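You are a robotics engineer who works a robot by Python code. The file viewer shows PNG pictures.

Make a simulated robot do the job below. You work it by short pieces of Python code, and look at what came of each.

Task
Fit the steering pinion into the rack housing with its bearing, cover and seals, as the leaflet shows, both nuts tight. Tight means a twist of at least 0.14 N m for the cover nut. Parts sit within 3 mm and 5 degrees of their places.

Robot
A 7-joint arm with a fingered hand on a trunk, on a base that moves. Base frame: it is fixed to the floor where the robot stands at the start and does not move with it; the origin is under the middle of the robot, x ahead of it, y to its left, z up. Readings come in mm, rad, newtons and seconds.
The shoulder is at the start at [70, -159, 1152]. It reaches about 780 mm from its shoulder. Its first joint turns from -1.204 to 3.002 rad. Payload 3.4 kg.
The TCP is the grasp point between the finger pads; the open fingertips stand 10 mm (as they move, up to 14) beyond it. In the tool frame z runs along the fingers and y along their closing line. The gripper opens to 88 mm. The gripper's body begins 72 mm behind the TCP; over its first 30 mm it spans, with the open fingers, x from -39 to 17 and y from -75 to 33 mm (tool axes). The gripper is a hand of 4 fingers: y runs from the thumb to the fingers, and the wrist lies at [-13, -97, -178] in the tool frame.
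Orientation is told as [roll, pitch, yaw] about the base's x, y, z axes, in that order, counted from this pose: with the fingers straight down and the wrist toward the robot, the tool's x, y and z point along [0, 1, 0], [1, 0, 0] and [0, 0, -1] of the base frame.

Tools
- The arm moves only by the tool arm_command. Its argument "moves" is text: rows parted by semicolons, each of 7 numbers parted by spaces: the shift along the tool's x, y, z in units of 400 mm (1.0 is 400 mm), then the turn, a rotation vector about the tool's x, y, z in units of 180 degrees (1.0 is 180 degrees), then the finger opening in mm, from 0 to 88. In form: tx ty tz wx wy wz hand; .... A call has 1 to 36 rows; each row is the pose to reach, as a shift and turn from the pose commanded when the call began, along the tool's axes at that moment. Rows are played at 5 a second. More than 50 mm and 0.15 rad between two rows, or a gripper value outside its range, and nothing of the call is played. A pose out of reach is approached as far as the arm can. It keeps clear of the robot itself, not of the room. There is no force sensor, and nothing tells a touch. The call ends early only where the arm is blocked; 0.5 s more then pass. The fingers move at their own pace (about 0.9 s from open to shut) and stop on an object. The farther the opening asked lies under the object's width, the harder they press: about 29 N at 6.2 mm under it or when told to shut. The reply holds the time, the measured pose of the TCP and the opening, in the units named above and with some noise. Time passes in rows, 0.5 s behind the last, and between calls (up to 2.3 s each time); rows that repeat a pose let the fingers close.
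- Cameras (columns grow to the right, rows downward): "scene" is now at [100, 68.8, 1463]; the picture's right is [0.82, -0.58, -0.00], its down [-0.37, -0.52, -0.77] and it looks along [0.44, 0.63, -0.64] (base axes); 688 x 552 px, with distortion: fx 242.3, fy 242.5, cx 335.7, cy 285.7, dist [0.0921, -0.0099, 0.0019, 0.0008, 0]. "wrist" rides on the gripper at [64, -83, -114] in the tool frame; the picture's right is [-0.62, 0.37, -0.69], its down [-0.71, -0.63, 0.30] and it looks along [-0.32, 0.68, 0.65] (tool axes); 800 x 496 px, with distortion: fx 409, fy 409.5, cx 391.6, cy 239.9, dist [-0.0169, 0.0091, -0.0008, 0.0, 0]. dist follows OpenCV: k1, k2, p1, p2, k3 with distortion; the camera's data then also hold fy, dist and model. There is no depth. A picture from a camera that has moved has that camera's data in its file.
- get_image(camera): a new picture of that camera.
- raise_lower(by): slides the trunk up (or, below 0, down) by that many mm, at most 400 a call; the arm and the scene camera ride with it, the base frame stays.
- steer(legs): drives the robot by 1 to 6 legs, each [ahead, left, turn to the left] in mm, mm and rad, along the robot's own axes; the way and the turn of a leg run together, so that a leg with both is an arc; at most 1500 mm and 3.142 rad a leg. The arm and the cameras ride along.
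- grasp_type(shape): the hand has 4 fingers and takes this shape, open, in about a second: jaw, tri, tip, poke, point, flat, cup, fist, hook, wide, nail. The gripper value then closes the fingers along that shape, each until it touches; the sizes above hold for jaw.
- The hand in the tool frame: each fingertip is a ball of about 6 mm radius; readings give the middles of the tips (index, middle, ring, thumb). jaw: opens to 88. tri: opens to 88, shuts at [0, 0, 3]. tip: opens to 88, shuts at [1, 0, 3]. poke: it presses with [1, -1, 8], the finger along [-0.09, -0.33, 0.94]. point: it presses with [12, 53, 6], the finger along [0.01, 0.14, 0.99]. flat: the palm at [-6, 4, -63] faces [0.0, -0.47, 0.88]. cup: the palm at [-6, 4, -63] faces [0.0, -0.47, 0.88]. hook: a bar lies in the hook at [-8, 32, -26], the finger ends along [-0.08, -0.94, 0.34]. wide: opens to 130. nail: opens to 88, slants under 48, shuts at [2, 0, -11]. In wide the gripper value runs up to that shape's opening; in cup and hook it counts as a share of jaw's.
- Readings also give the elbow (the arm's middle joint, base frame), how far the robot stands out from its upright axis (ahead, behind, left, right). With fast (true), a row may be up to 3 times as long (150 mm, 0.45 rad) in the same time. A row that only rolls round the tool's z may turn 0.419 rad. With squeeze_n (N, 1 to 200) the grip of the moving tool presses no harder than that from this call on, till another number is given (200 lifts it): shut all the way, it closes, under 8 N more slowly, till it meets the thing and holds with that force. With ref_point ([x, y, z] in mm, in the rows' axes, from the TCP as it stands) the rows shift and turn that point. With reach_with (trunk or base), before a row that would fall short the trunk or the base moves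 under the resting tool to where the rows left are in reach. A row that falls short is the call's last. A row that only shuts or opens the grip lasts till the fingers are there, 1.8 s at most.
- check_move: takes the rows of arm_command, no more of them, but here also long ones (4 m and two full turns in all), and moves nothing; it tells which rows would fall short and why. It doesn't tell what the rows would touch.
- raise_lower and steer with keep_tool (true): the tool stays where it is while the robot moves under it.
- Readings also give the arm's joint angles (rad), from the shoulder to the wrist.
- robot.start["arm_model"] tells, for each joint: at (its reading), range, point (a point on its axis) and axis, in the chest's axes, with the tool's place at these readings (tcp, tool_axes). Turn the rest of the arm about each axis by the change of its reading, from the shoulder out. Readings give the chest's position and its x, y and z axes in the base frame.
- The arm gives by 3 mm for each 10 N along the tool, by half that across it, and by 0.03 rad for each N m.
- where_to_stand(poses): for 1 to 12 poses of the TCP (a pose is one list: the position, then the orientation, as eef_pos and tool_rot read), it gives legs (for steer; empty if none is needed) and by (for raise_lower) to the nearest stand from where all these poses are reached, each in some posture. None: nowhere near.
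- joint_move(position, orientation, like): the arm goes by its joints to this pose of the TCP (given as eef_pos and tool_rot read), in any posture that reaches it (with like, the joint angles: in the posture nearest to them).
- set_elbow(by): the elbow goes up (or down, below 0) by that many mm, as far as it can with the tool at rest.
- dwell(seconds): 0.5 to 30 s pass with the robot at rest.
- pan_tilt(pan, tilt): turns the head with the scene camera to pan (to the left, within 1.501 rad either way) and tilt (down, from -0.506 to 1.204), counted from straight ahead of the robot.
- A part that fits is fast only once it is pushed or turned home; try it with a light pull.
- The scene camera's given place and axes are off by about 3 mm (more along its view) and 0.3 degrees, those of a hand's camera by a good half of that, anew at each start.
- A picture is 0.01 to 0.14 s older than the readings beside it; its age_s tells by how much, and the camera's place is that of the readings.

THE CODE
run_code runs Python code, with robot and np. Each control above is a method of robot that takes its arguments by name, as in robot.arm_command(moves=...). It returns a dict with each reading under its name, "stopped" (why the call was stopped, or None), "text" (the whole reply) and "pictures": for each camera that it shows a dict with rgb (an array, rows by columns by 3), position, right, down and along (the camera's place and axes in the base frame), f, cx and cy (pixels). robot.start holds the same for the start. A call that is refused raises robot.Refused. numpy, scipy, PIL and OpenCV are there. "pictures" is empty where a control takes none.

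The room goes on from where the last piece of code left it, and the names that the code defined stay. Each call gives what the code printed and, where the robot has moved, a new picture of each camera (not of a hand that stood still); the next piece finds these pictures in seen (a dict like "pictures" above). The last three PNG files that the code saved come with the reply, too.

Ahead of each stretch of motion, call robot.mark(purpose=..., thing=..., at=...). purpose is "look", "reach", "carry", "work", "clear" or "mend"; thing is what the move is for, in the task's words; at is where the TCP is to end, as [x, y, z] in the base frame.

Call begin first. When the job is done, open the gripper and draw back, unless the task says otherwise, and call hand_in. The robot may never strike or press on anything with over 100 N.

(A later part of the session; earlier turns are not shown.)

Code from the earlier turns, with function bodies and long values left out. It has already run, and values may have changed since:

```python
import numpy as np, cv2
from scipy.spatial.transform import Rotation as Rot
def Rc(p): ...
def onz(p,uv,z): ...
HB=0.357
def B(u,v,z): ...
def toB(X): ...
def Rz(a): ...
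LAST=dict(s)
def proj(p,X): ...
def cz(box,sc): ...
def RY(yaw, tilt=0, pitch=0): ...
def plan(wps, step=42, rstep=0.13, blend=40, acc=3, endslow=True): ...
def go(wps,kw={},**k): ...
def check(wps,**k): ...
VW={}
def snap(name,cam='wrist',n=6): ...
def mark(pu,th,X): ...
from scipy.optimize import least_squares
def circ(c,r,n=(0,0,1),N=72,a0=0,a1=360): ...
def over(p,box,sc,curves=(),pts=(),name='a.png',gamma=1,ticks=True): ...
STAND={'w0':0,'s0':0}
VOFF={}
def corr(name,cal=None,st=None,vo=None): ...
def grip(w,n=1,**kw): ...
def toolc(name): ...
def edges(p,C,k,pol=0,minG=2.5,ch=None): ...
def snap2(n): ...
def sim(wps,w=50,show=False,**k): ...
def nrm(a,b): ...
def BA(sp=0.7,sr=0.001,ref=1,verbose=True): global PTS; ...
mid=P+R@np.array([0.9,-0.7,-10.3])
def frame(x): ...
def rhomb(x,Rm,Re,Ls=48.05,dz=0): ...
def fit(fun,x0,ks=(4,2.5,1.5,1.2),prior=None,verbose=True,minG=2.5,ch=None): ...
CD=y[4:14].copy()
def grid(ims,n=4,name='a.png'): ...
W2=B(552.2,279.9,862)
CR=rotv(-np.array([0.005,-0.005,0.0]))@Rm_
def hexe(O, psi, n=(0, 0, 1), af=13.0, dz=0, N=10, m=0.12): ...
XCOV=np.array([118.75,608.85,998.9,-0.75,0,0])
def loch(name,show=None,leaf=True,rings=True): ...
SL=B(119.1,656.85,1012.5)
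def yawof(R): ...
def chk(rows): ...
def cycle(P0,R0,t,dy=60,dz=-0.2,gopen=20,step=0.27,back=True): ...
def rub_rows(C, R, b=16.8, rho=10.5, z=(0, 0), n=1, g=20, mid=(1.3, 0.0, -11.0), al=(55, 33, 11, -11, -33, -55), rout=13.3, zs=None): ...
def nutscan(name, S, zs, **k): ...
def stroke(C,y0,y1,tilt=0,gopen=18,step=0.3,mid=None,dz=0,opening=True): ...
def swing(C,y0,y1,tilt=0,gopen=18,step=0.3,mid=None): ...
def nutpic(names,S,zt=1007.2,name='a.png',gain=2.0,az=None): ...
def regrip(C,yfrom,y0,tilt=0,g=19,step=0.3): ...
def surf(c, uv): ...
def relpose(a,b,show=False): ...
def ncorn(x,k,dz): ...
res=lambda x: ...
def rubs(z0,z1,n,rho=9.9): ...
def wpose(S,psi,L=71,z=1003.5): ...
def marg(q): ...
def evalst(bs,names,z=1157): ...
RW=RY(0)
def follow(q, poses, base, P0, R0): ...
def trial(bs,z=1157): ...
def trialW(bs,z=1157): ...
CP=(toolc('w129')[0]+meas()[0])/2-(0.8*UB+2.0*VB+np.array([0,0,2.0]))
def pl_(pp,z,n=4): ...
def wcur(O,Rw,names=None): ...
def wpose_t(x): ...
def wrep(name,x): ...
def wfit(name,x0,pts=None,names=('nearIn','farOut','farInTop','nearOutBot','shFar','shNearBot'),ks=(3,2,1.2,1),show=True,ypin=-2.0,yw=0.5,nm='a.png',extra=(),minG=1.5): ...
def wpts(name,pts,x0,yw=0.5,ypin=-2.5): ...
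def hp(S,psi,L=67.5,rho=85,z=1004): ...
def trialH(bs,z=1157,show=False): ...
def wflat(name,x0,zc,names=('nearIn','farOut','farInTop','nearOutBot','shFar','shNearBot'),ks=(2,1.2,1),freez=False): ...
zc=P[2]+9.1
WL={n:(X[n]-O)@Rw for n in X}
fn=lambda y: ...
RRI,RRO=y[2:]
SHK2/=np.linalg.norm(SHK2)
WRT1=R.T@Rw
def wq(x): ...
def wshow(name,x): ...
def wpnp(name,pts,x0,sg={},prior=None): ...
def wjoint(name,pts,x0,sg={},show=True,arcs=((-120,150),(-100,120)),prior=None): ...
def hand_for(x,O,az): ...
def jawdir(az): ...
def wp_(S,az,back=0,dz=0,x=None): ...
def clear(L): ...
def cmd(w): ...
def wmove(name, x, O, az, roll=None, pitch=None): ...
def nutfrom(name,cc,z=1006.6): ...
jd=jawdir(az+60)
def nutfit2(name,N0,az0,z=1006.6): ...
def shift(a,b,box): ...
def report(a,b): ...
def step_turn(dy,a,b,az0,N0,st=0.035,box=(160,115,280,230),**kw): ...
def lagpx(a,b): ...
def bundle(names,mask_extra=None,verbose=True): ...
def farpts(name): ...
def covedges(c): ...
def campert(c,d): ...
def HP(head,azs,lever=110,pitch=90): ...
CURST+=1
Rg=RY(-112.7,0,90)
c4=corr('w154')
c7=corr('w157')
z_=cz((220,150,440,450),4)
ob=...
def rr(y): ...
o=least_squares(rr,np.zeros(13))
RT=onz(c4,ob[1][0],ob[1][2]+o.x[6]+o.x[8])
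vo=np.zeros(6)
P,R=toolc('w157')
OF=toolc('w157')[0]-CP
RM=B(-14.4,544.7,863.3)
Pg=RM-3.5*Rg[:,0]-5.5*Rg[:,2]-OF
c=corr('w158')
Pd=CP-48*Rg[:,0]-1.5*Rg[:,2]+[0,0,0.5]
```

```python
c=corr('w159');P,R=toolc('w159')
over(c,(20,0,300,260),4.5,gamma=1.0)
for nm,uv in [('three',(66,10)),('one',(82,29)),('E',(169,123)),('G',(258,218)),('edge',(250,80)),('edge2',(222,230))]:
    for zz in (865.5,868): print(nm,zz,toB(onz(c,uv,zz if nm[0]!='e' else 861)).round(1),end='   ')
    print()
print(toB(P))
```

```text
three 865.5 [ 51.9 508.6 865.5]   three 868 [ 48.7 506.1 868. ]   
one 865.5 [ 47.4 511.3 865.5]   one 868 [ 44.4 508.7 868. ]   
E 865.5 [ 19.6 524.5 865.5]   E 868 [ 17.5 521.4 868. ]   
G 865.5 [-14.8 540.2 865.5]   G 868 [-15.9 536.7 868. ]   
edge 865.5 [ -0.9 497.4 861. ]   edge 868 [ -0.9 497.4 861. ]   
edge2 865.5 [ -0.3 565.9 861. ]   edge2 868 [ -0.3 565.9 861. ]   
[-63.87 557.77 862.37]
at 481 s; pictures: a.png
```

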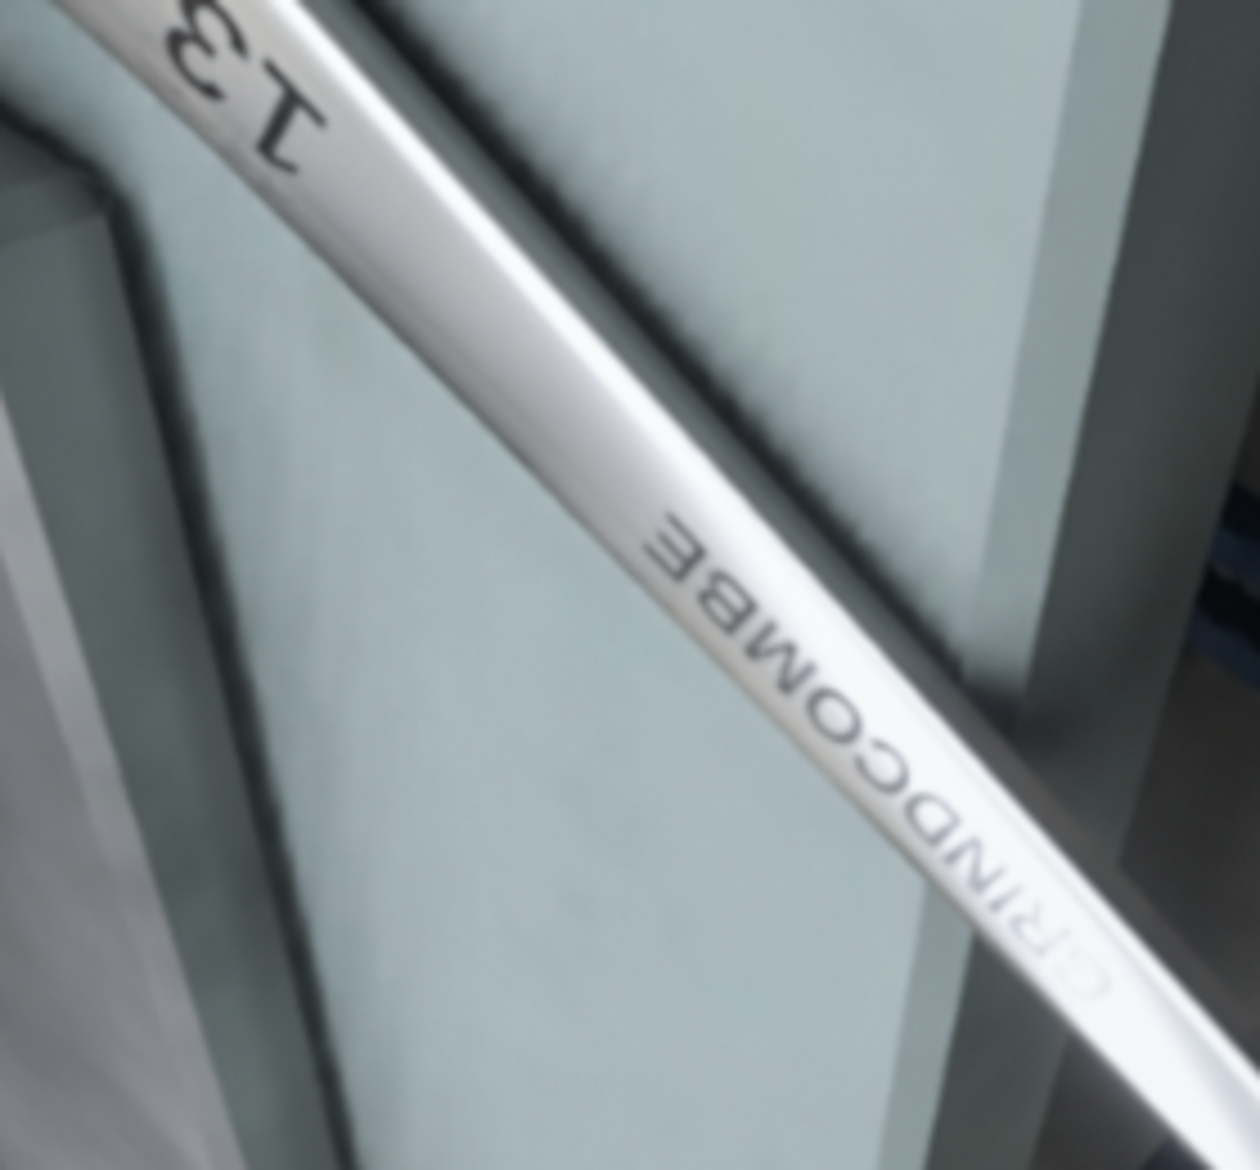

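```python
OF=0.5*(toolc('w159')[0]-CP+toolc('w158')[0]-VW['w158']['CP']);print(toB(OF)-toB(0*OF))
Rg=RY(-115,0,90);SG=B(51.9,508.6,863.0)-(107-28.9)*Rg[:,0];Pg=SG-3.2*Rg[:,2]-OF
mark('mend','wrench',Pg)
grip(26)
go([(Pg,Rg,26)],step=18,acc=2)
snap2('160');print(LAST['fingertips'])
c=corr('w160');P,R=toolc('w160')
over(c,(40,0,480,400),3,gamma=0.9,curves=[np.array([P+R@[x,0,3.2] for x in range(-50,115,3)])])
```

```text
[ 1.63  4.62 -1.15]
t 482.0 tcp [-63.5  558.29 861.7 ] meas-cmd [ 2.05  5.15 -2.12] rot [0.0026, -0.0063, 0.003] w 25.1 q [1.148, 0.909, 1.26, 2.206, 0.115, 0.531, 1.059] chest z 1155.9
t 483.3 tcp [-21.2  540.06 863.5 ] meas-cmd [ 0.66  5.97 -0.65] rot [0.004, -0.0042, 0.0041] w 25.1 q [1.229, 0.946, 1.236, 2.115, 0.201, 0.417, 1.035] chest z 1155.9
[[7.7, 17.3, 2.8], [-7.5, 18.5, 3.7], [-20.9, -5.8, -47.1], [-0.3, -19.1, 3.2]]
at 483 s; pictures: scene, wrist, a.png
```

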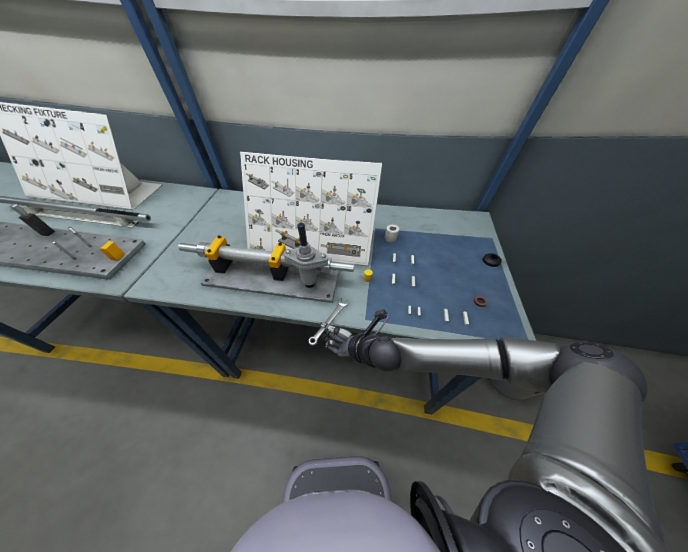

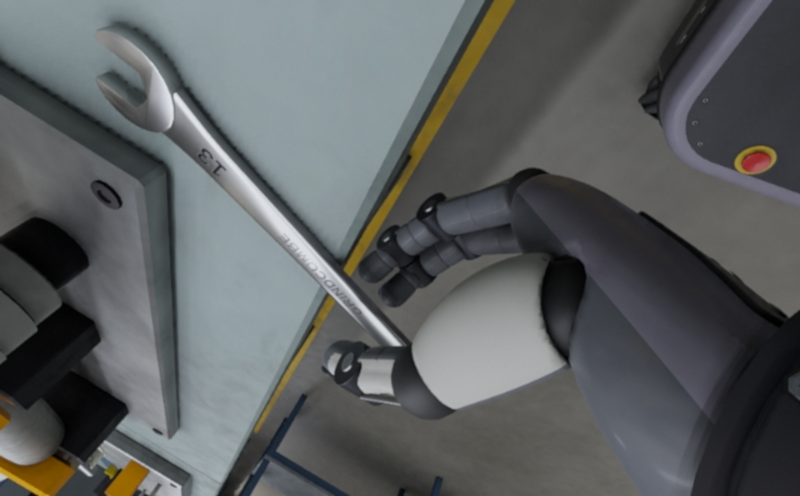

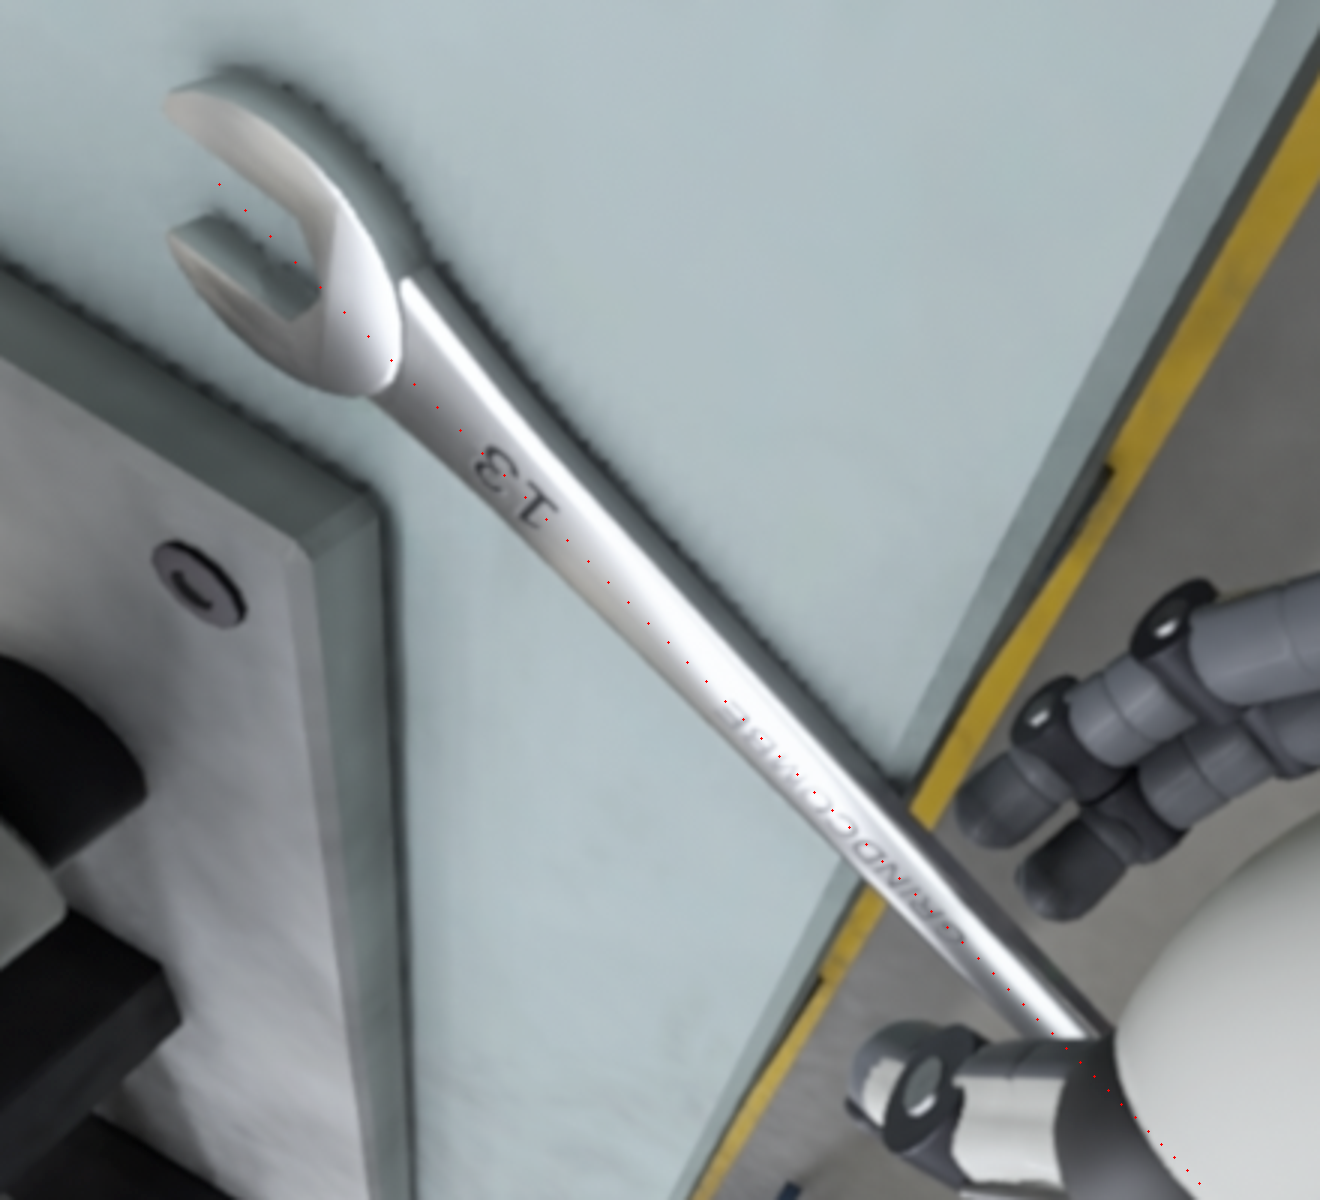

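```python
WRT1_old=WRT1.copy()
WRT1=np.array([[1,0,0],[0,0,1],[0,-1,0]],float).T@Rz(np.arctan2(-SHK2[1],SHK2[0]));print(np.linalg.det(WRT1),WRT1@SHK2)
WL['G']=np.array([-99.8,25.2,2.0])
z_=cz((40,0,480,400),3)
p160=dict(ft=z_(170,101),nt=z_(171,239),fi=z_(297,217),ni=z_(292,320),three=z_(497,468),one=z_(534,508),E=z_(735,715),G=z_(945,928))
x160=wpnp('w160',p160,[107,0,1,0,0,0],sg=dict(E=1,G=1))
x160b=wpnp('w160',p160,[107,0,1,0,0,0],sg=dict(E=1,G=1),prior=lambda x:[(x[3]-0)/0.3,(x[5]-0)/0.3])
P,R=toolc('w160');print(toB(P),Rz(-HB)@R)
print(toB(onz(corr('w160'),(106.3,194),875.6)))
```

```text
1.0 [ 1.  0. -0.]
res [-1.0, 2.7, 0.1, -2.6, 0.9, 0.6, -0.6, 0.4, -1.9, 0.5, 2.7, -3.1, -0.6, 0.6, 0.2, 1.9] sd [0.1  0.2  0.29 0.65 0.32 0.25]
w160 x [105.92, 1.3, 3.51, -1.15, 0.67, 0.23] | at pinch [2.4 0.9 4.7] lever 103.5 | head [ 79.07 498.09 862.77] jaw az -10.5 pitch 0.1 roll 0.9
res [-0.8, 2.7, -0.3, -2.4, 1.3, 0.5, -0.9, 0.6, -1.9, 0.5, 2.8, -3.2, -0.6, 0.6, 0.1, 1.8, -0.4, 0.3] sd [0.09 0.19 0.28 0.27 0.27 0.19]
w160 x [105.94, 1.32, 3.6, -0.22, 0.7, 0.19] | at pinch [2.4 1.  4.9] lever 103.5 | head [ 79.12 498.16 862.75] jaw az -10.5 pitch 0.1 roll -0.0
[-18.71 538.99 863.53] [[ 0.91  0.01  0.42]
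 [-0.42  0.    0.91]
 [ 0.   -1.    0.  ]]
[ 83.06 543.05 875.6 ]
at 483 s; pictures: none, as the robot has not moved
```

```python
c=corr('w160')
def shp(c,pts,hh,ht):
    X={k:toB(onz(c,uv,hh if k in('ft','nt','fi','ni') else ht))[:2] for k,uv in pts.items()}
    d=X['three']-X['G'];d/=np.linalg.norm(d);l=np.array([-d[1],d[0]])
    print('az %.1f'%np.degrees(np.arctan2(d[1],d[0])),{k:np.array([(v-X['three'])@d,(v-X['three'])@l]).round(1).tolist() for k,v in X.items()})
z4=cz((220,150,440,450),4)
p154=dict(ft=z4(236,63),fi=z4(252,152),ni=z4(175,168),three=z4(234,297),one=z4(237,330),E=z4(241,512),G=z4(254,742))
shp(c4,p154,866.3,865.5)
for hh,ht in((866.3,865.5),(866.3,865.0),(867,865.5)): shp(c,p160,hh,ht)
grid([over(c,(85,10,195,145),7,name=None,gamma=1.0),over(c4,(245,155,311,236),7*110/66,name=None,gamma=1.5)[:945,:770]],2)
```

```text
az -21.8 {'ft': [39.8, -1.8], 'fi': [24.6, -3.9], 'ni': [21.1, 9.2], 'three': [0.0, 0.0], 'one': [-5.5, -0.3], 'E': [-35.7, 0.4], 'G': [-73.0, 0.0]}
az -24.6 {'ft': [40.3, -4.4], 'nt': [36.2, 11.6], 'fi': [26.8, -6.1], 'ni': [23.1, 6.4], 'three': [0.0, 0.0], 'one': [-5.2, 0.2], 'E': [-35.3, 0.3], 'G': [-71.4, -0.0]}
az -24.6 {'ft': [40.2, -5.1], 'nt': [36.1, 10.9], 'fi': [26.7, -6.8], 'ni': [23.0, 5.7], 'three': [0.0, 0.0], 'one': [-5.2, 0.2], 'E': [-35.5, 0.3], 'G': [-71.9, 0.0]}
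az -24.6 {'ft': [39.8, -5.4], 'nt': [35.7, 10.5], 'fi': [26.4, -7.1], 'ni': [22.8, 5.4], 'three': [0.0, 0.0], 'one': [-5.2, 0.2], 'E': [-35.3, 0.3], 'G': [-71.4, -0.0]}
at 483 s; pictures: a.png
```

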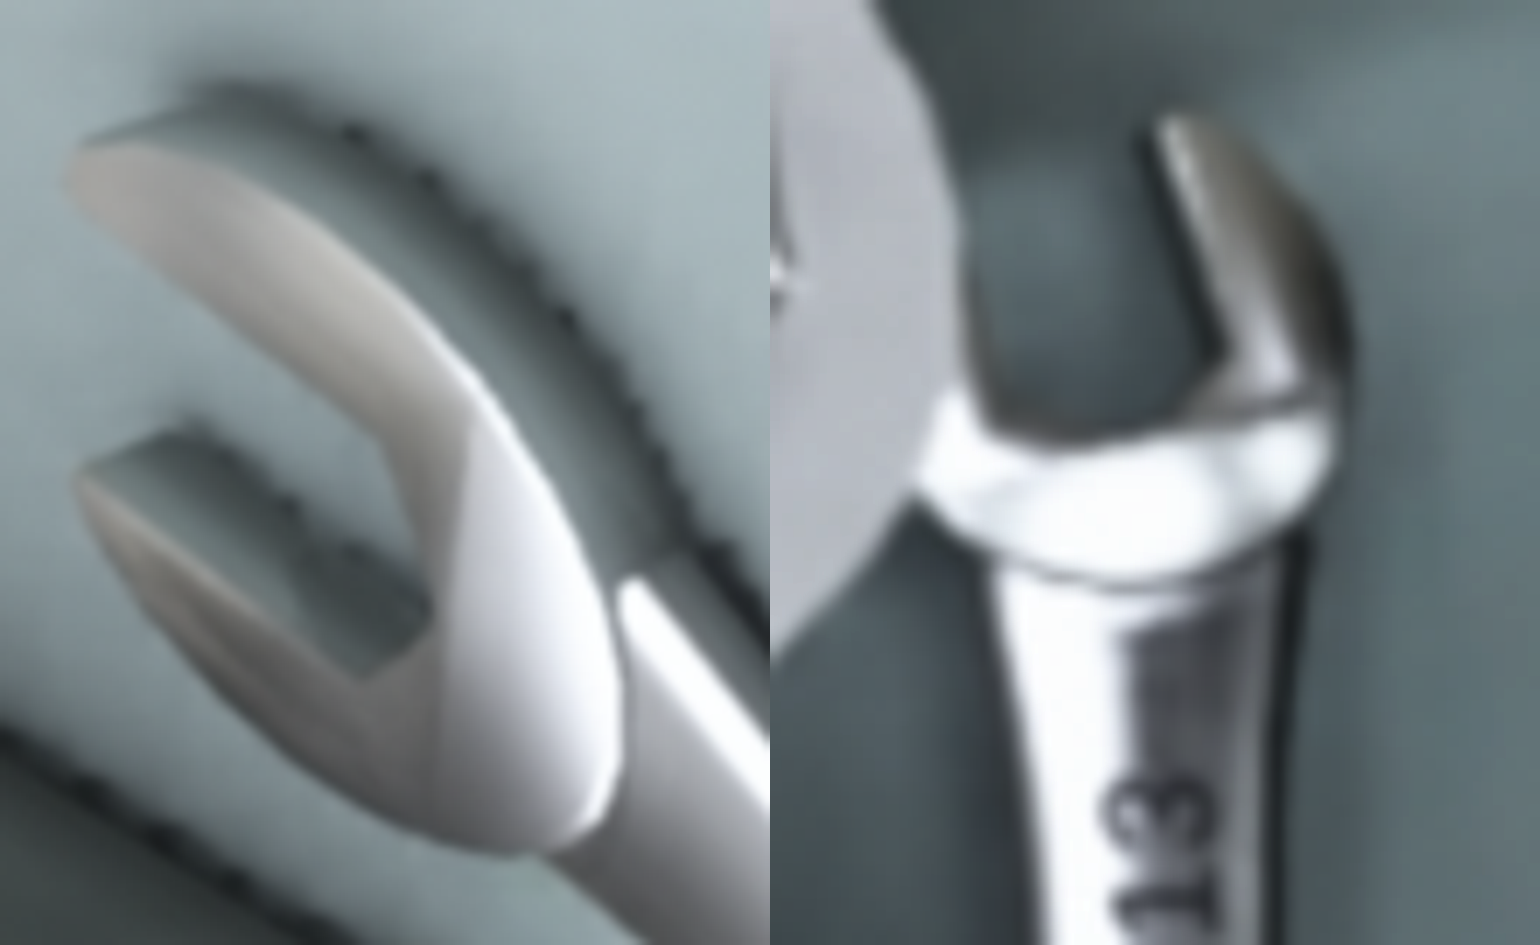

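```python
mark('mend','wrench',CP+[0,0,25])
grip(0,squeeze_n=25);print(LAST['fingertips'])
snap('w161a');STAND['w161a']=CURST
go([(CP+[0,0,25]-3*Rg[:,0],Rg,0)],step=10,acc=2)
snap2('161');print(LAST['fingertips'])
grid([over(corr(k),(60,0,480,400),1.9,gamma=0.9,name=None) for k in ('w161a','w161')],2)
```

```text
t 485.2 tcp [-21.17 540.16 863.5 ] meas-cmd [ 0.7   6.07 -0.65] rot [0.0052, -0.0058, 0.0041] w 0.1 q [1.229, 0.946, 1.236, 2.115, 0.199, 0.417, 1.037] chest z 1155.9
[[6.5, 4.1, 2.9], [-6.5, 4.0, 2.6], [-20.9, -6.4, -51.0], [0.0, -6.3, 2.1]]
t 487.0 tcp [-21.95 540.34 887.6 ] meas-cmd [ 2.63  4.99 -1.55] rot [0.0044, -0.0038, 0.0081] w 0.1 q [1.318, 0.969, 1.21, 2.18, 0.279, 0.447, 1.014] chest z 1155.9
[[6.5, 4.1, 2.9], [-6.5, 4.0, 2.6], [-21.2, -4.2, -55.0], [-0.2, -6.7, 1.8]]
at 487 s; pictures: scene, wrist, a.png
```

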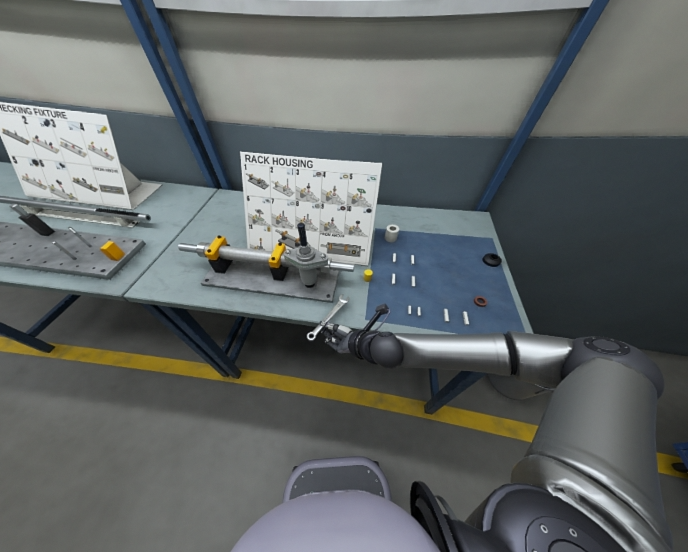

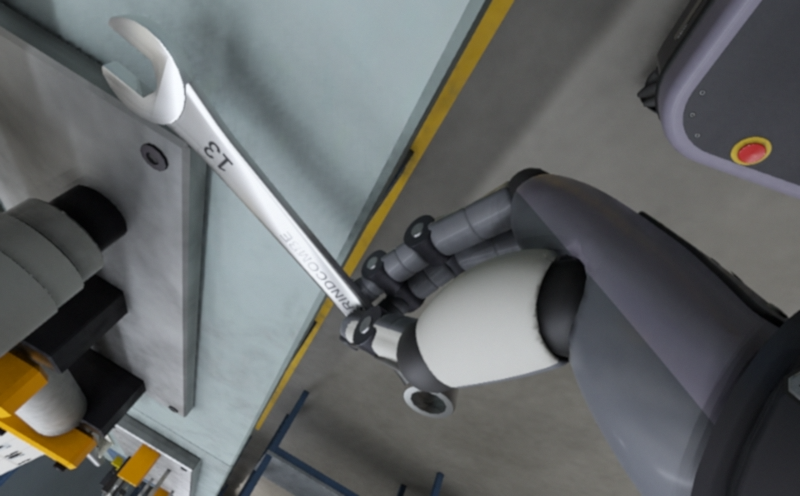

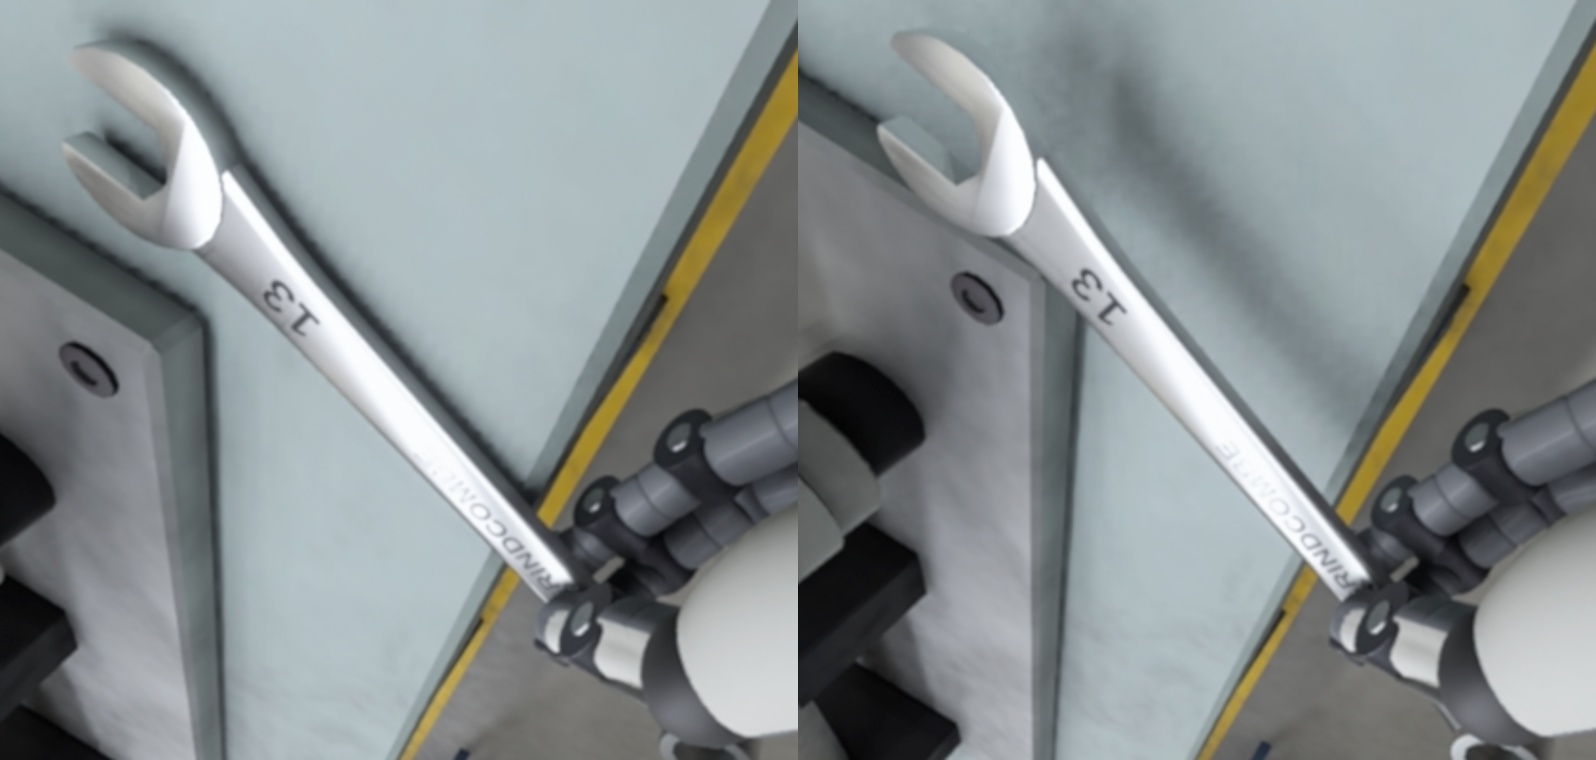

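```python
grid([over(corr('w160'),(85,5,245,185),4.8,name=None,gamma=1.3),over(corr('w161'),(90,5,250,185),4.8,name=None,gamma=1.8)],2)
grid([over(corr('w160'),(260,215,380,335),6.2,name=None,gamma=2),over(corr('w161'),(260,215,380,335),6.2,name=None,gamma=3),over(corr('w161'),(380,340,500,460),6.2,name=None,gamma=0.7)],2,name='b.png')
```

```text
at 487 s; pictures: a.png, b.png
```

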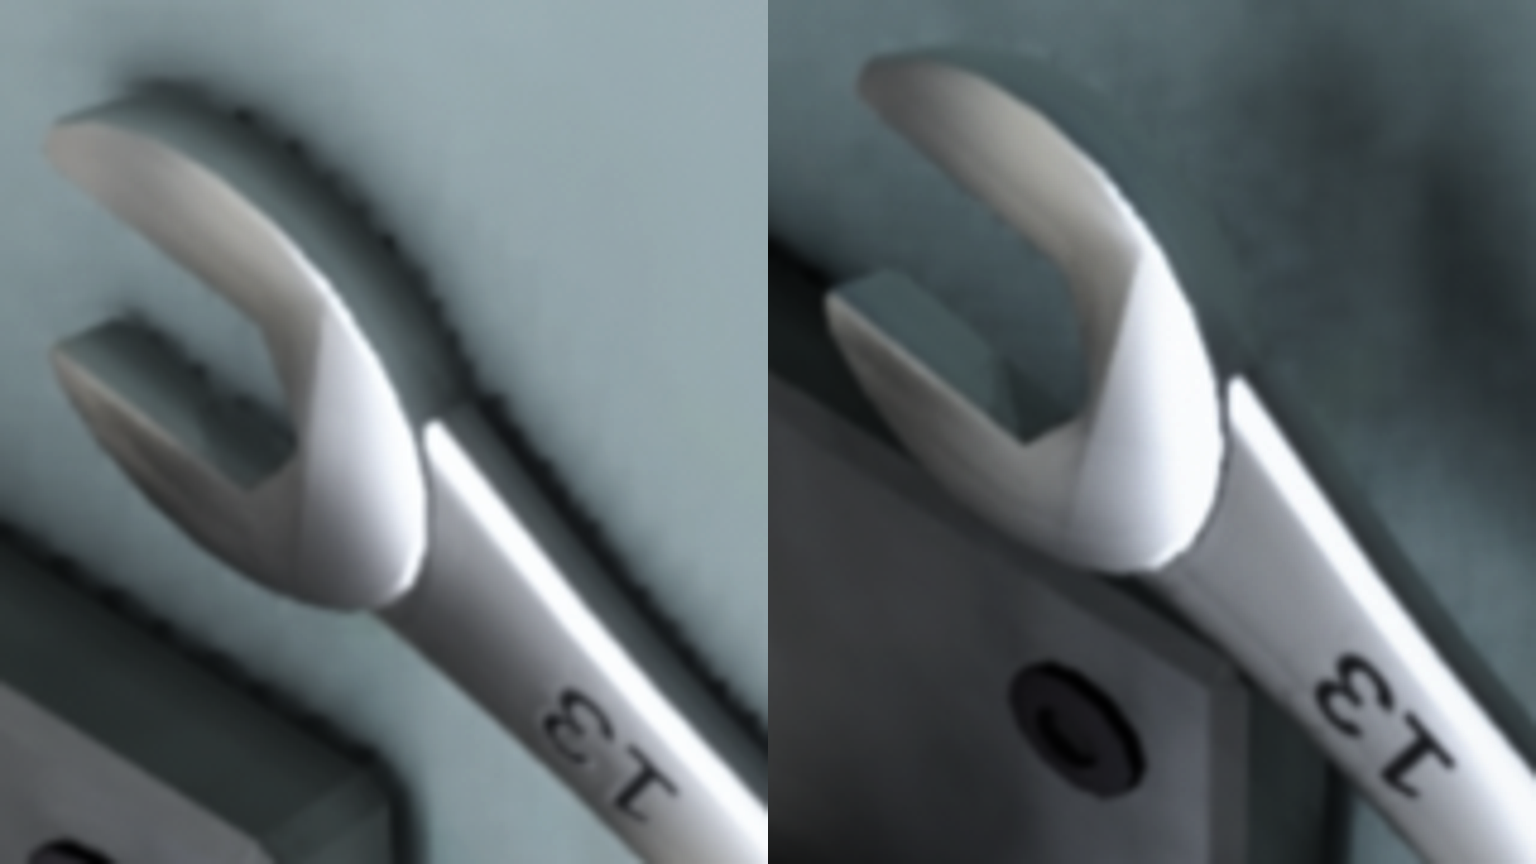

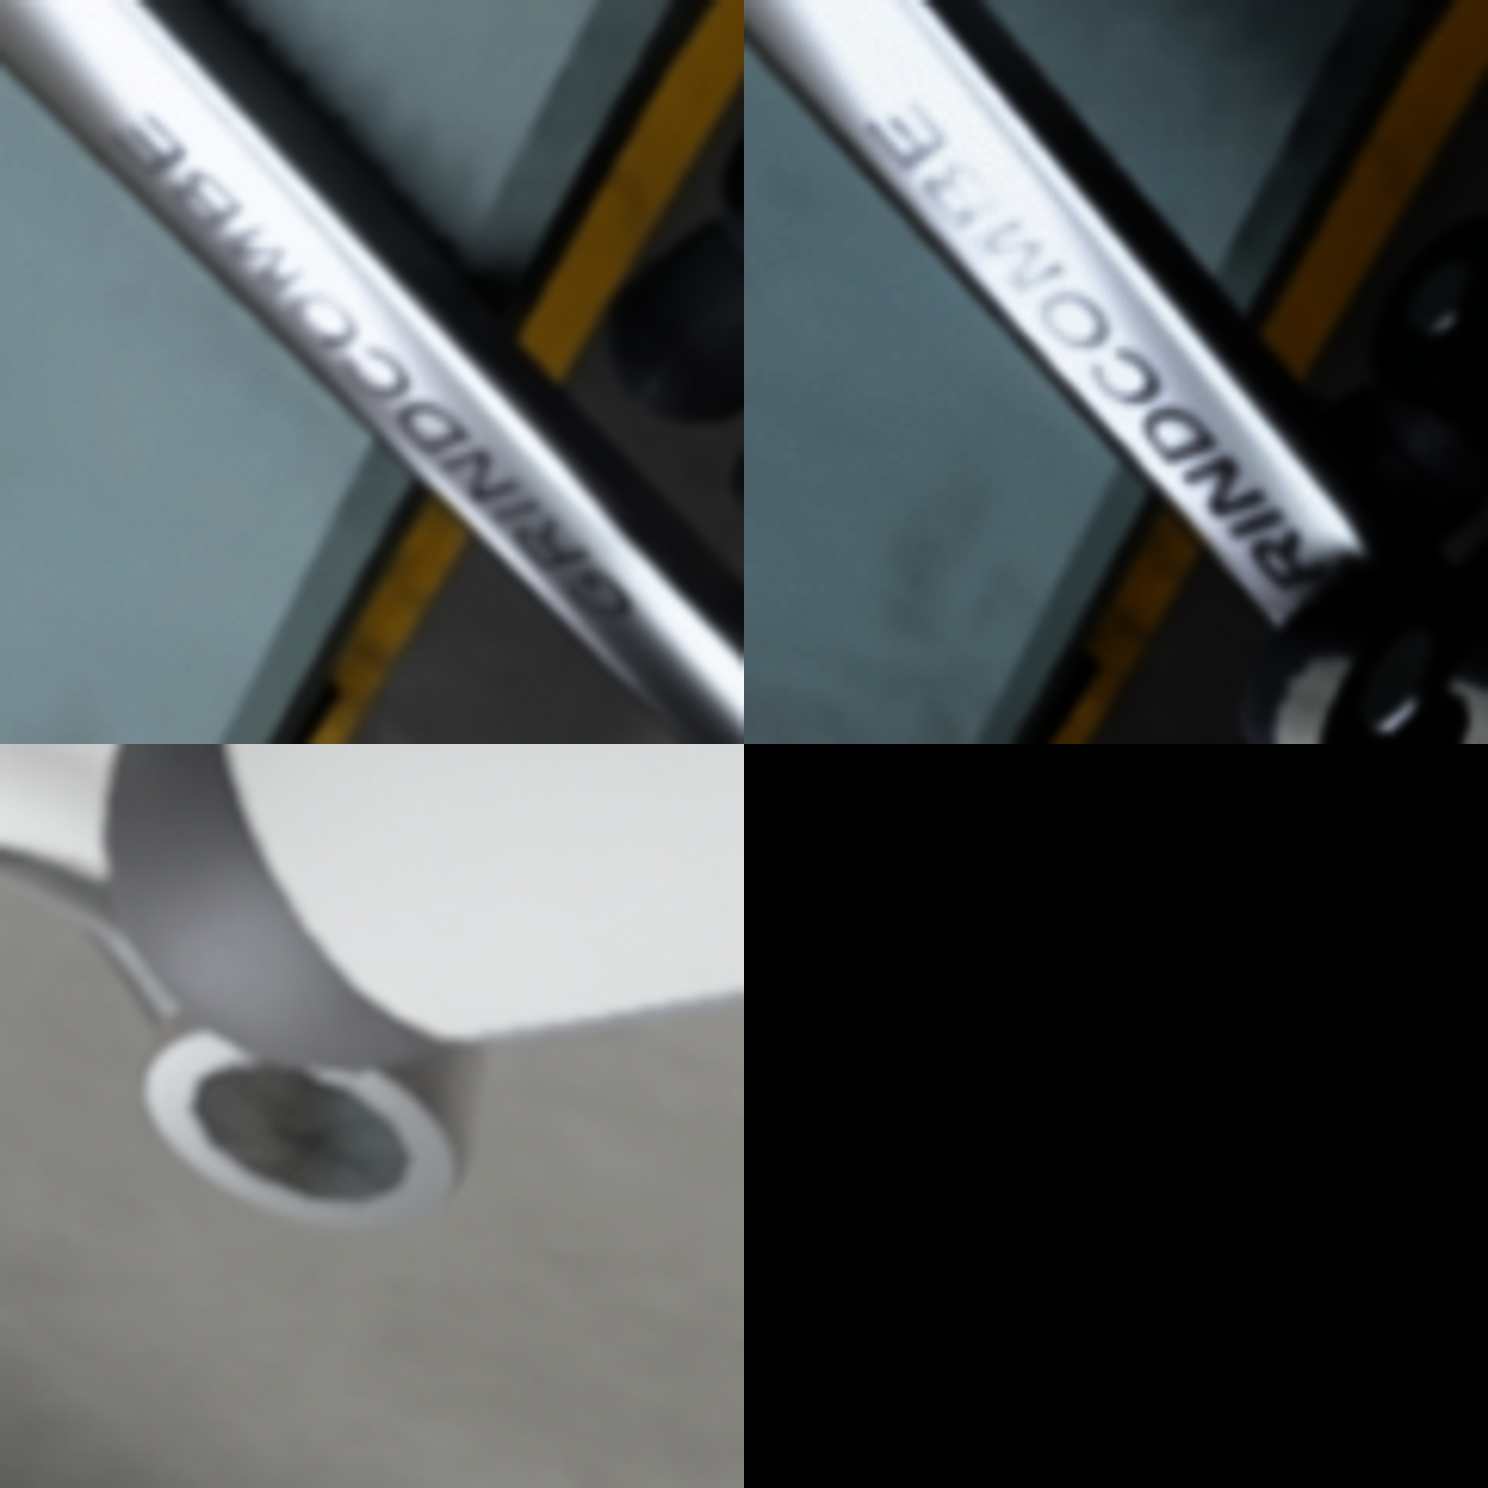

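```python
c=corr('w160');za=cz((85,5,245,185),4.8);zb=cz((260,215,380,335),6.2);ZM=863.5
bp=lambda uv,h:onz(c,uv,ZM+h)
def poly(ps,h=2.7,n=6):
    X=np.array([bp(za(*p_),h) for p_ in ps]);t=np.linspace(0,len(X)-1,(len(X)-1)*n+1)
    if len(X)>3:
        from scipy.interpolate import CubicSpline;K=CubicSpline(np.arange(len(X)),X)(t)
    else: K=np.array([np.interp(t,np.arange(len(X)),X[:,k]) for k in range(3)]).T
    for kk in (1.5,1):
        e,n_,ok=edges(c,K,kk,0,1.5,None);K2=np.array([bp(u_,h) for u_ in e]);K2[~ok]=K[~ok]
        s=np.linspace(-1,1,len(K));deg=1 if len(X)==2 else 5;K=np.array([np.polyval(np.polyfit(s,K2[:,k],deg),s) for k in range(3)]).T
    return K
CV=dict(fin=poly([(70,182),(245,312)],n=14),nin=poly([(80,365),(232,481)],n=14),far=poly([(62,385),(80,420),(130,485),(200,555),(270,592),(340,608)]),near=poly([(85,124),(120,133),(180,165),(250,215),(320,285),(370,355),(410,430),(425,500)],n=5),thr=poly([(266,342),(294,425)],n=7))
jd=nrm(nrm(CV['fin'][0]-CV['fin'][-1])+nrm(CV['nin'][0]-CV['nin'][-1]));jl=np.cross([0,0,1],jd)
fi,ni=bp(za(258,322),2.7),bp(za(247,492),2.7);mid=(fi+ni)/2;lat=((CV['fin'].mean(0)+CV['nin'].mean(0))/2-mid)@jl
O160=mid+4.1*jd+lat*jl;O160[2]=ZM;RW=np.c_[jd,jl,[0,0,1]];tw=lambda X:(np.atleast_2d(X)-O160)@RW
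WC={k:tw(v) for k,v in CV.items()}
W2={k:tw(bp(uv,h))[0] for k,(uv,h) in dict(fi=(za(258,322),2.7),ni=(za(247,492),2.7),three=(za(578,726),2.1),one=(za(638,787),2.1),hl=(za(435,425),2.0),E=(zb(160,148),1.9),D=(zb(422,422),1.8),R=(zb(548,545),1.8)).items()}
print({k:v.round(1).tolist() for k,v in W2.items()},'jaw edges',WC['fin'][[0,-1]].round(2).tolist(),WC['nin'][[0,-1]].round(2).tolist())
sd=nrm((W2['three']-W2['R'])*[1,1,0]);print('shank dir',np.degrees(np.arctan2(sd[1],sd[0])))
W2['ring']=W2['three']*[1,1,0]-sd*122.7+[0,0,4.0]
def wfit(name,pts,x0,sg={},cur=('fin','nin','far','near','thr'),prior=None,show=None):
    c=corr(name);P,R=toolc(name);x=np.array(x0,float)
    def T(x,X): t,Q=wq(x);return P+(np.atleast_2d(X)@Q.T+t)@R.T
    for kk in (None,2,1.2,1):
        E=[] if kk is None else [(k,)+tuple(edges(c,T(x,WC[k]),kk,0,1.5,None)) for k in cur]
        def rr(x):
            r=[(proj(c,T(x,W2[n]))[0]-uv)/sg.get(n,0.5) for n,uv in pts.items()]
            r+=[((proj(c,T(x,WC[k]))-e)*n_).sum(1)[ok]/0.7 for k,e,n_,ok in E]
            return np.concatenate(r+([] if prior is None else [np.atleast_1d(prior(x))]))
        o=least_squares(rr,x,loss='soft_l1');x=o.x
    print('res',(o.fun[:2*len(pts)]*0.5).round(1).tolist(),'edge med %.2f'%np.median(np.abs(o.fun[2*len(pts):]*0.7)),'sd',np.sqrt(np.diag(np.linalg.inv(o.jac.T@o.jac))).round(2));wshow(name,x)
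    if show: over(c,show,min(1300/(show[2]-show[0]),1100/(show[3]-show[1])),[T(x,WC[k]) for k in cur],[T(x,W2[n])[0] for n in pts],gamma=1.3)
    return x
za2=cz((90,5,250,185),4.8);zc=cz((380,340,500,460),6.2)
p161=dict(three=za2(587,696),one=za2(647,762),fi=za2(298,272),ni=za2(257,443),hl=za2(469,380),E=zb(164,140),D=zb(428,425),R=zb(546,560),ring=zc(302,388))
x161=wfit('w161',p161,[106,2,2,0,0,0],sg=dict(ring=1.5,fi=1),show=(90,5,250,185))
```

```text
Traceback (most recent call last):
  File "code301", line 13, in <module>
    jd=nrm(nrm(CV['fin'][0]-CV['fin'][-1])+nrm(CV['nin'][0]-CV['nin'][-1]));jl=np.cross([0,0,1],jd)
           ~~~^^^^^^^^^^^^^^^^^^^^^^^^^^^^
TypeError: nrm() missing 1 required positional argument: 'b'
at 487 s; pictures: none, as the robot has not moved
```

```python
un=lambda a:a/np.linalg.norm(a)
jd=un(un(CV['fin'][0]-CV['fin'][-1])+un(CV['nin'][0]-CV['nin'][-1]));jl=np.cross([0,0,1],jd)
fi,ni=bp(za(258,322),2.7),bp(za(247,492),2.7);mid=(fi+ni)/2;lat=((CV['fin'].mean(0)+CV['nin'].mean(0))/2-mid)@jl
O160=mid+4.1*jd+lat*jl;O160[2]=ZM;RW=np.c_[jd,jl,[0,0,1]];tw=lambda X:(np.atleast_2d(X)-O160)@RW
WC={k:tw(v) for k,v in CV.items()}
W2={k:tw(bp(uv,h))[0] for k,(uv,h) in dict(fi=(za(258,322),2.7),ni=(za(247,492),2.7),three=(za(578,726),2.1),one=(za(638,787),2.1),hl=(za(435,425),2.0),E=(zb(160,148),1.9),D=(zb(422,422),1.8),R=(zb(548,545),1.8)).items()}
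print({k:v.round(1).tolist() for k,v in W2.items()},'jaw edges',WC['fin'][[0,-1]].round(2).tolist(),WC['nin'][[0,-1]].round(2).tolist())
sd=un((W2['three']-W2['R'])*[1,1,0]);print('shank dir',np.degrees(np.arctan2(sd[1],sd[0])))
W2['ring']=W2['three']*[1,1,0]-sd*122.7+[0,0,4.0]
def wfit(name,pts,x0,sg={},cur=('fin','nin','far','near','thr'),prior=None,show=None):
    c=corr(name);P,R=toolc(name);x=np.array(x0,float)
    def T(x,X): t,Q=wq(x);return P+(np.atleast_2d(X)@Q.T+t)@R.T
    for kk in (None,2,1.2,1):
        E=[] if kk is None else [(k,)+tuple(edges(c,T(x,WC[k]),kk,0,1.5,None)) for k in cur]
        def rr(x):
            r=[(proj(c,T(x,W2[n]))[0]-uv)/sg.get(n,0.5) for n,uv in pts.items()]
            r+=[((proj(c,T(x,WC[k]))-e)*n_).sum(1)[ok]/0.7 for k,e,n_,ok in E]
            return np.concatenate(r+([] if prior is None else [np.atleast_1d(prior(x))]))
        o=least_squares(rr,x,loss='soft_l1');x=o.x
    print('res',(o.fun[:2*len(pts)]*0.5).round(1).tolist(),'edge med %.2f'%np.median(np.abs(o.fun[2*len(pts):]*0.7)),'sd',np.sqrt(np.diag(np.linalg.inv(o.jac.T@o.jac))).round(2));wshow(name,x)
    if show: over(c,show,min(1300/(show[2]-show[0]),1100/(show[3]-show[1])),[T(x,WC[k]) for k in cur],[T(x,W2[n])[0] for n in pts],gamma=1.3)
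    return x
za2=cz((90,5,250,185),4.8);zc=cz((380,340,500,460),6.2)
p161=dict(three=za2(587,696),one=za2(647,762),fi=za2(298,272),ni=za2(257,443),hl=za2(469,380),E=zb(164,140),D=zb(428,425),R=zb(546,560),ring=zc(302,388))
x161=wfit('w161',p161,[106,2,2,0,0,0],sg=dict(ring=1.5,fi=1),show=(90,5,250,185))
```

```text
{'fi': [-4.1, -6.9, 2.7], 'ni': [-4.1, 6.8, 2.7], 'three': [-28.4, 6.3, 2.1], 'one': [-33.3, 7.7, 2.1], 'hl': [-15.5, -8.4, 2.0], 'E': [-62.5, 16.4, 1.9], 'D': [-83.2, 22.9, 1.8], 'R': [-93.6, 25.4, 1.8]} jaw edges [[8.38, -6.64, 2.7], [-3.13, -6.58, 2.7]] [[8.0, 6.64, 2.7], [-3.08, 6.58, 2.7]]
shank dir -16.29214130318156
res [0.1, 0.0, -0.5, -0.3, -0.3, -0.4, -0.2, 0.4, 0.9, 0.1, 2.3, -0.2, -0.3, 0.5, 0.0, -0.4, 0.1, 0.4] edge med 0.23 sd [0.08 0.25 0.36 0.31 0.27 0.24]
w161 x [105.58, 2.4, -1.67, 4.46, 1.23, 1.97] | at pinch [ 2.4 -1.2  0.4] lever 103.3 | head [ 73.67 493.87 886.1 ] jaw az -10.9 pitch -1.8 roll -4.8
at 487 s; pictures: a.png
```

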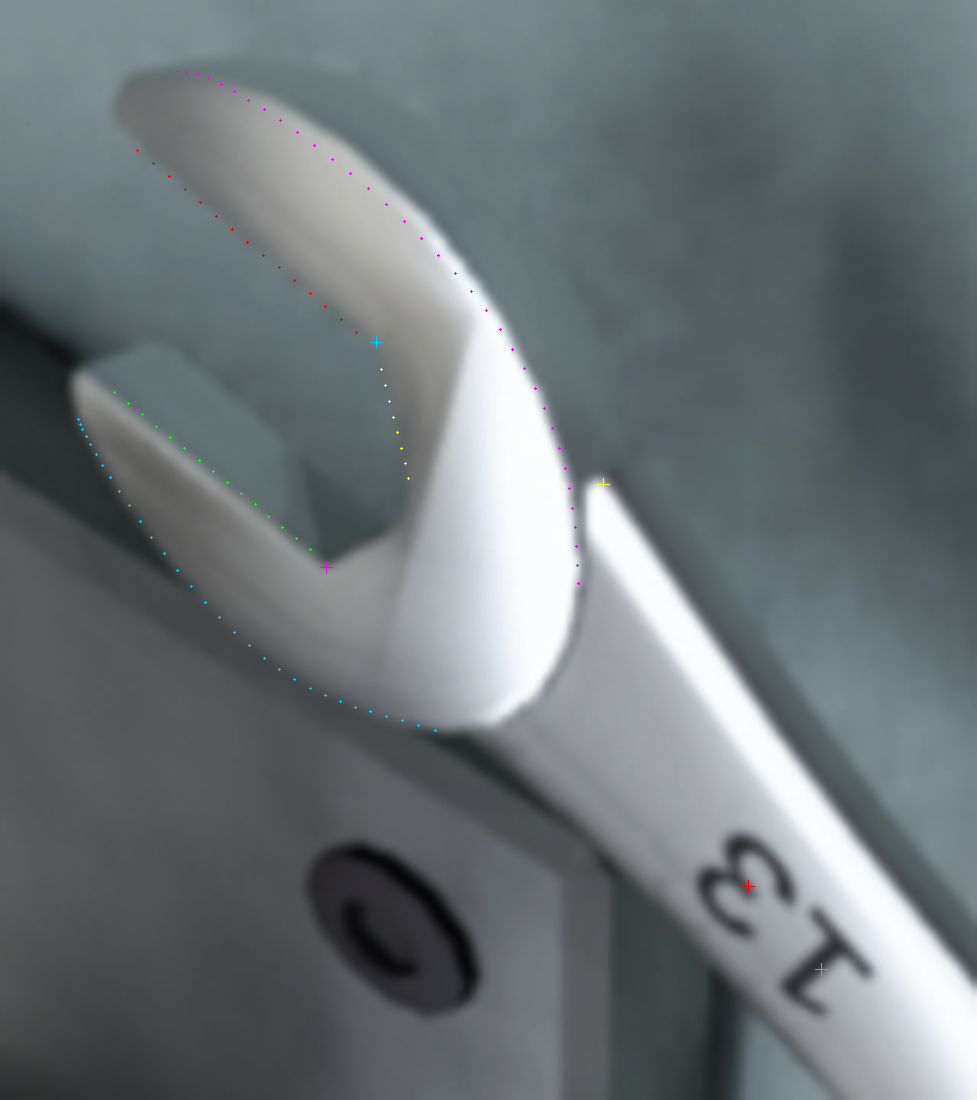

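```python
SLn=B(119.1,657.2,1004.2);AZ=0.3
wp=[wmove('w161',x161,B(58,520,985),-6,roll=0),wmove('w161',x161,B(60,630,1018),-1,roll=0),wmove('w161',x161,SLn-27*jawdir(AZ)+[0,0,1.5],AZ,roll=0)]
check(wp,step=36,blend=45);sim(wp,w=4)
pl=plan(wp,step=36,blend=45);print([ (toB(p_+R_@x161[:3])+toB(OF)-toB(0*OF)).round(0).tolist() for p_,R_,g_ in pl])
```

```text
9 rows: every row is in reach
fingertips at the last pose, as now bent (base frame): [[268.0, 702.0, 1001.0], [254.0, 700.0, 1001.0], [247.0, 642.0, 1013.0], [261.0, 701.0, 1012.0]]
min clear arm(leaf,obj) hand(leaf,obj) armz [322 147 248  78  88] ikerr 0 q [1.85 0.47 1.15 1.94 1.16 0.45 0.66]
[[70.0, 497.0, 897.0], [67.0, 503.0, 919.0], [62.0, 512.0, 953.0], [58.0, 533.0, 982.0], [58.0, 565.0, 998.0], [59.0, 599.0, 1009.0], [67.0, 633.0, 1014.0], [83.0, 649.0, 1009.0], [91.0, 657.0, 1006.0]]
at 487 s; pictures: scene, wrist
```

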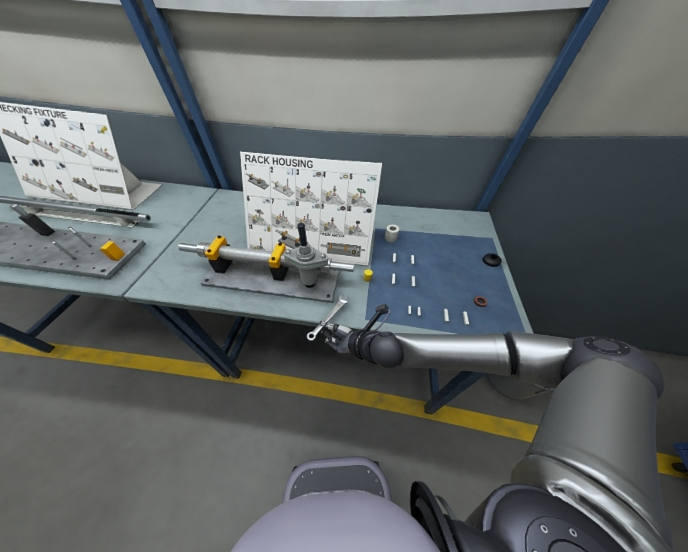

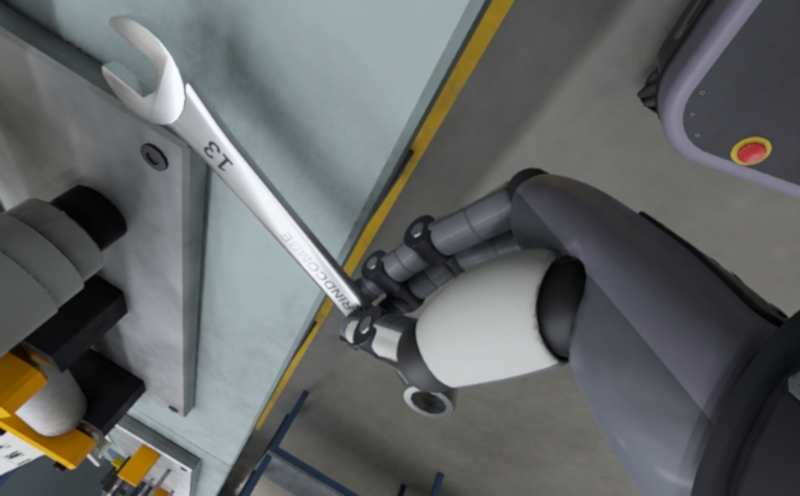

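```python
mark('carry','wrench',wp[-1][0])
go(wp,step=32,blend=45);snap2('162');print(LAST['fingertips'])
c=corr('w162');O,ex,ey,n=frame(XCOV);o_=rhomb(XCOV,CD[0],CD[1])
over(c,(0,0,330,250),4,[np.vstack([o_[k] for k in o_]),np.vstack(hexe(B(119.1,657,1006.6),29)),circ(SL,3.1),circ(O+n*CD[6],CD[7])],gamma=1.3)
```

```text
t 489.6 tcp [ -11.94  684.21 1006.2 ] meas-cmd [0.42 5.45 0.29] rot [0.0033, -0.0101, 0.0006] w 0.1 q [1.805, 0.471, 1.203, 1.93, 1.157, 0.496, 0.634] chest z 1154.8
[[6.5, 4.1, 2.9], [-8.4, 2.7, 2.5], [-21.2, -4.2, -55.0], [1.5, -7.2, 1.7]]
Traceback (most recent call last):
  File "code304", line 4, in <module>
    over(c,(0,0,330,250),4,[np.vstack([o_[k] for k in o_]),np.vstack(hexe(B(119.1,657,1006.6),29)),circ(SL,3.1),circ(O+n*CD[6],CD[7])],gamma=1.3)
                            ~~~~~~~~~^^^^^^^^^^^^^^^^^^^^^
ValueError: all the input array dimensions except for the concatenation axis must match exactly, but along dimension 1, the array at index 0 has size 3 and the array at index 8 has size 1
at 490 s; pictures: scene, wrist
```

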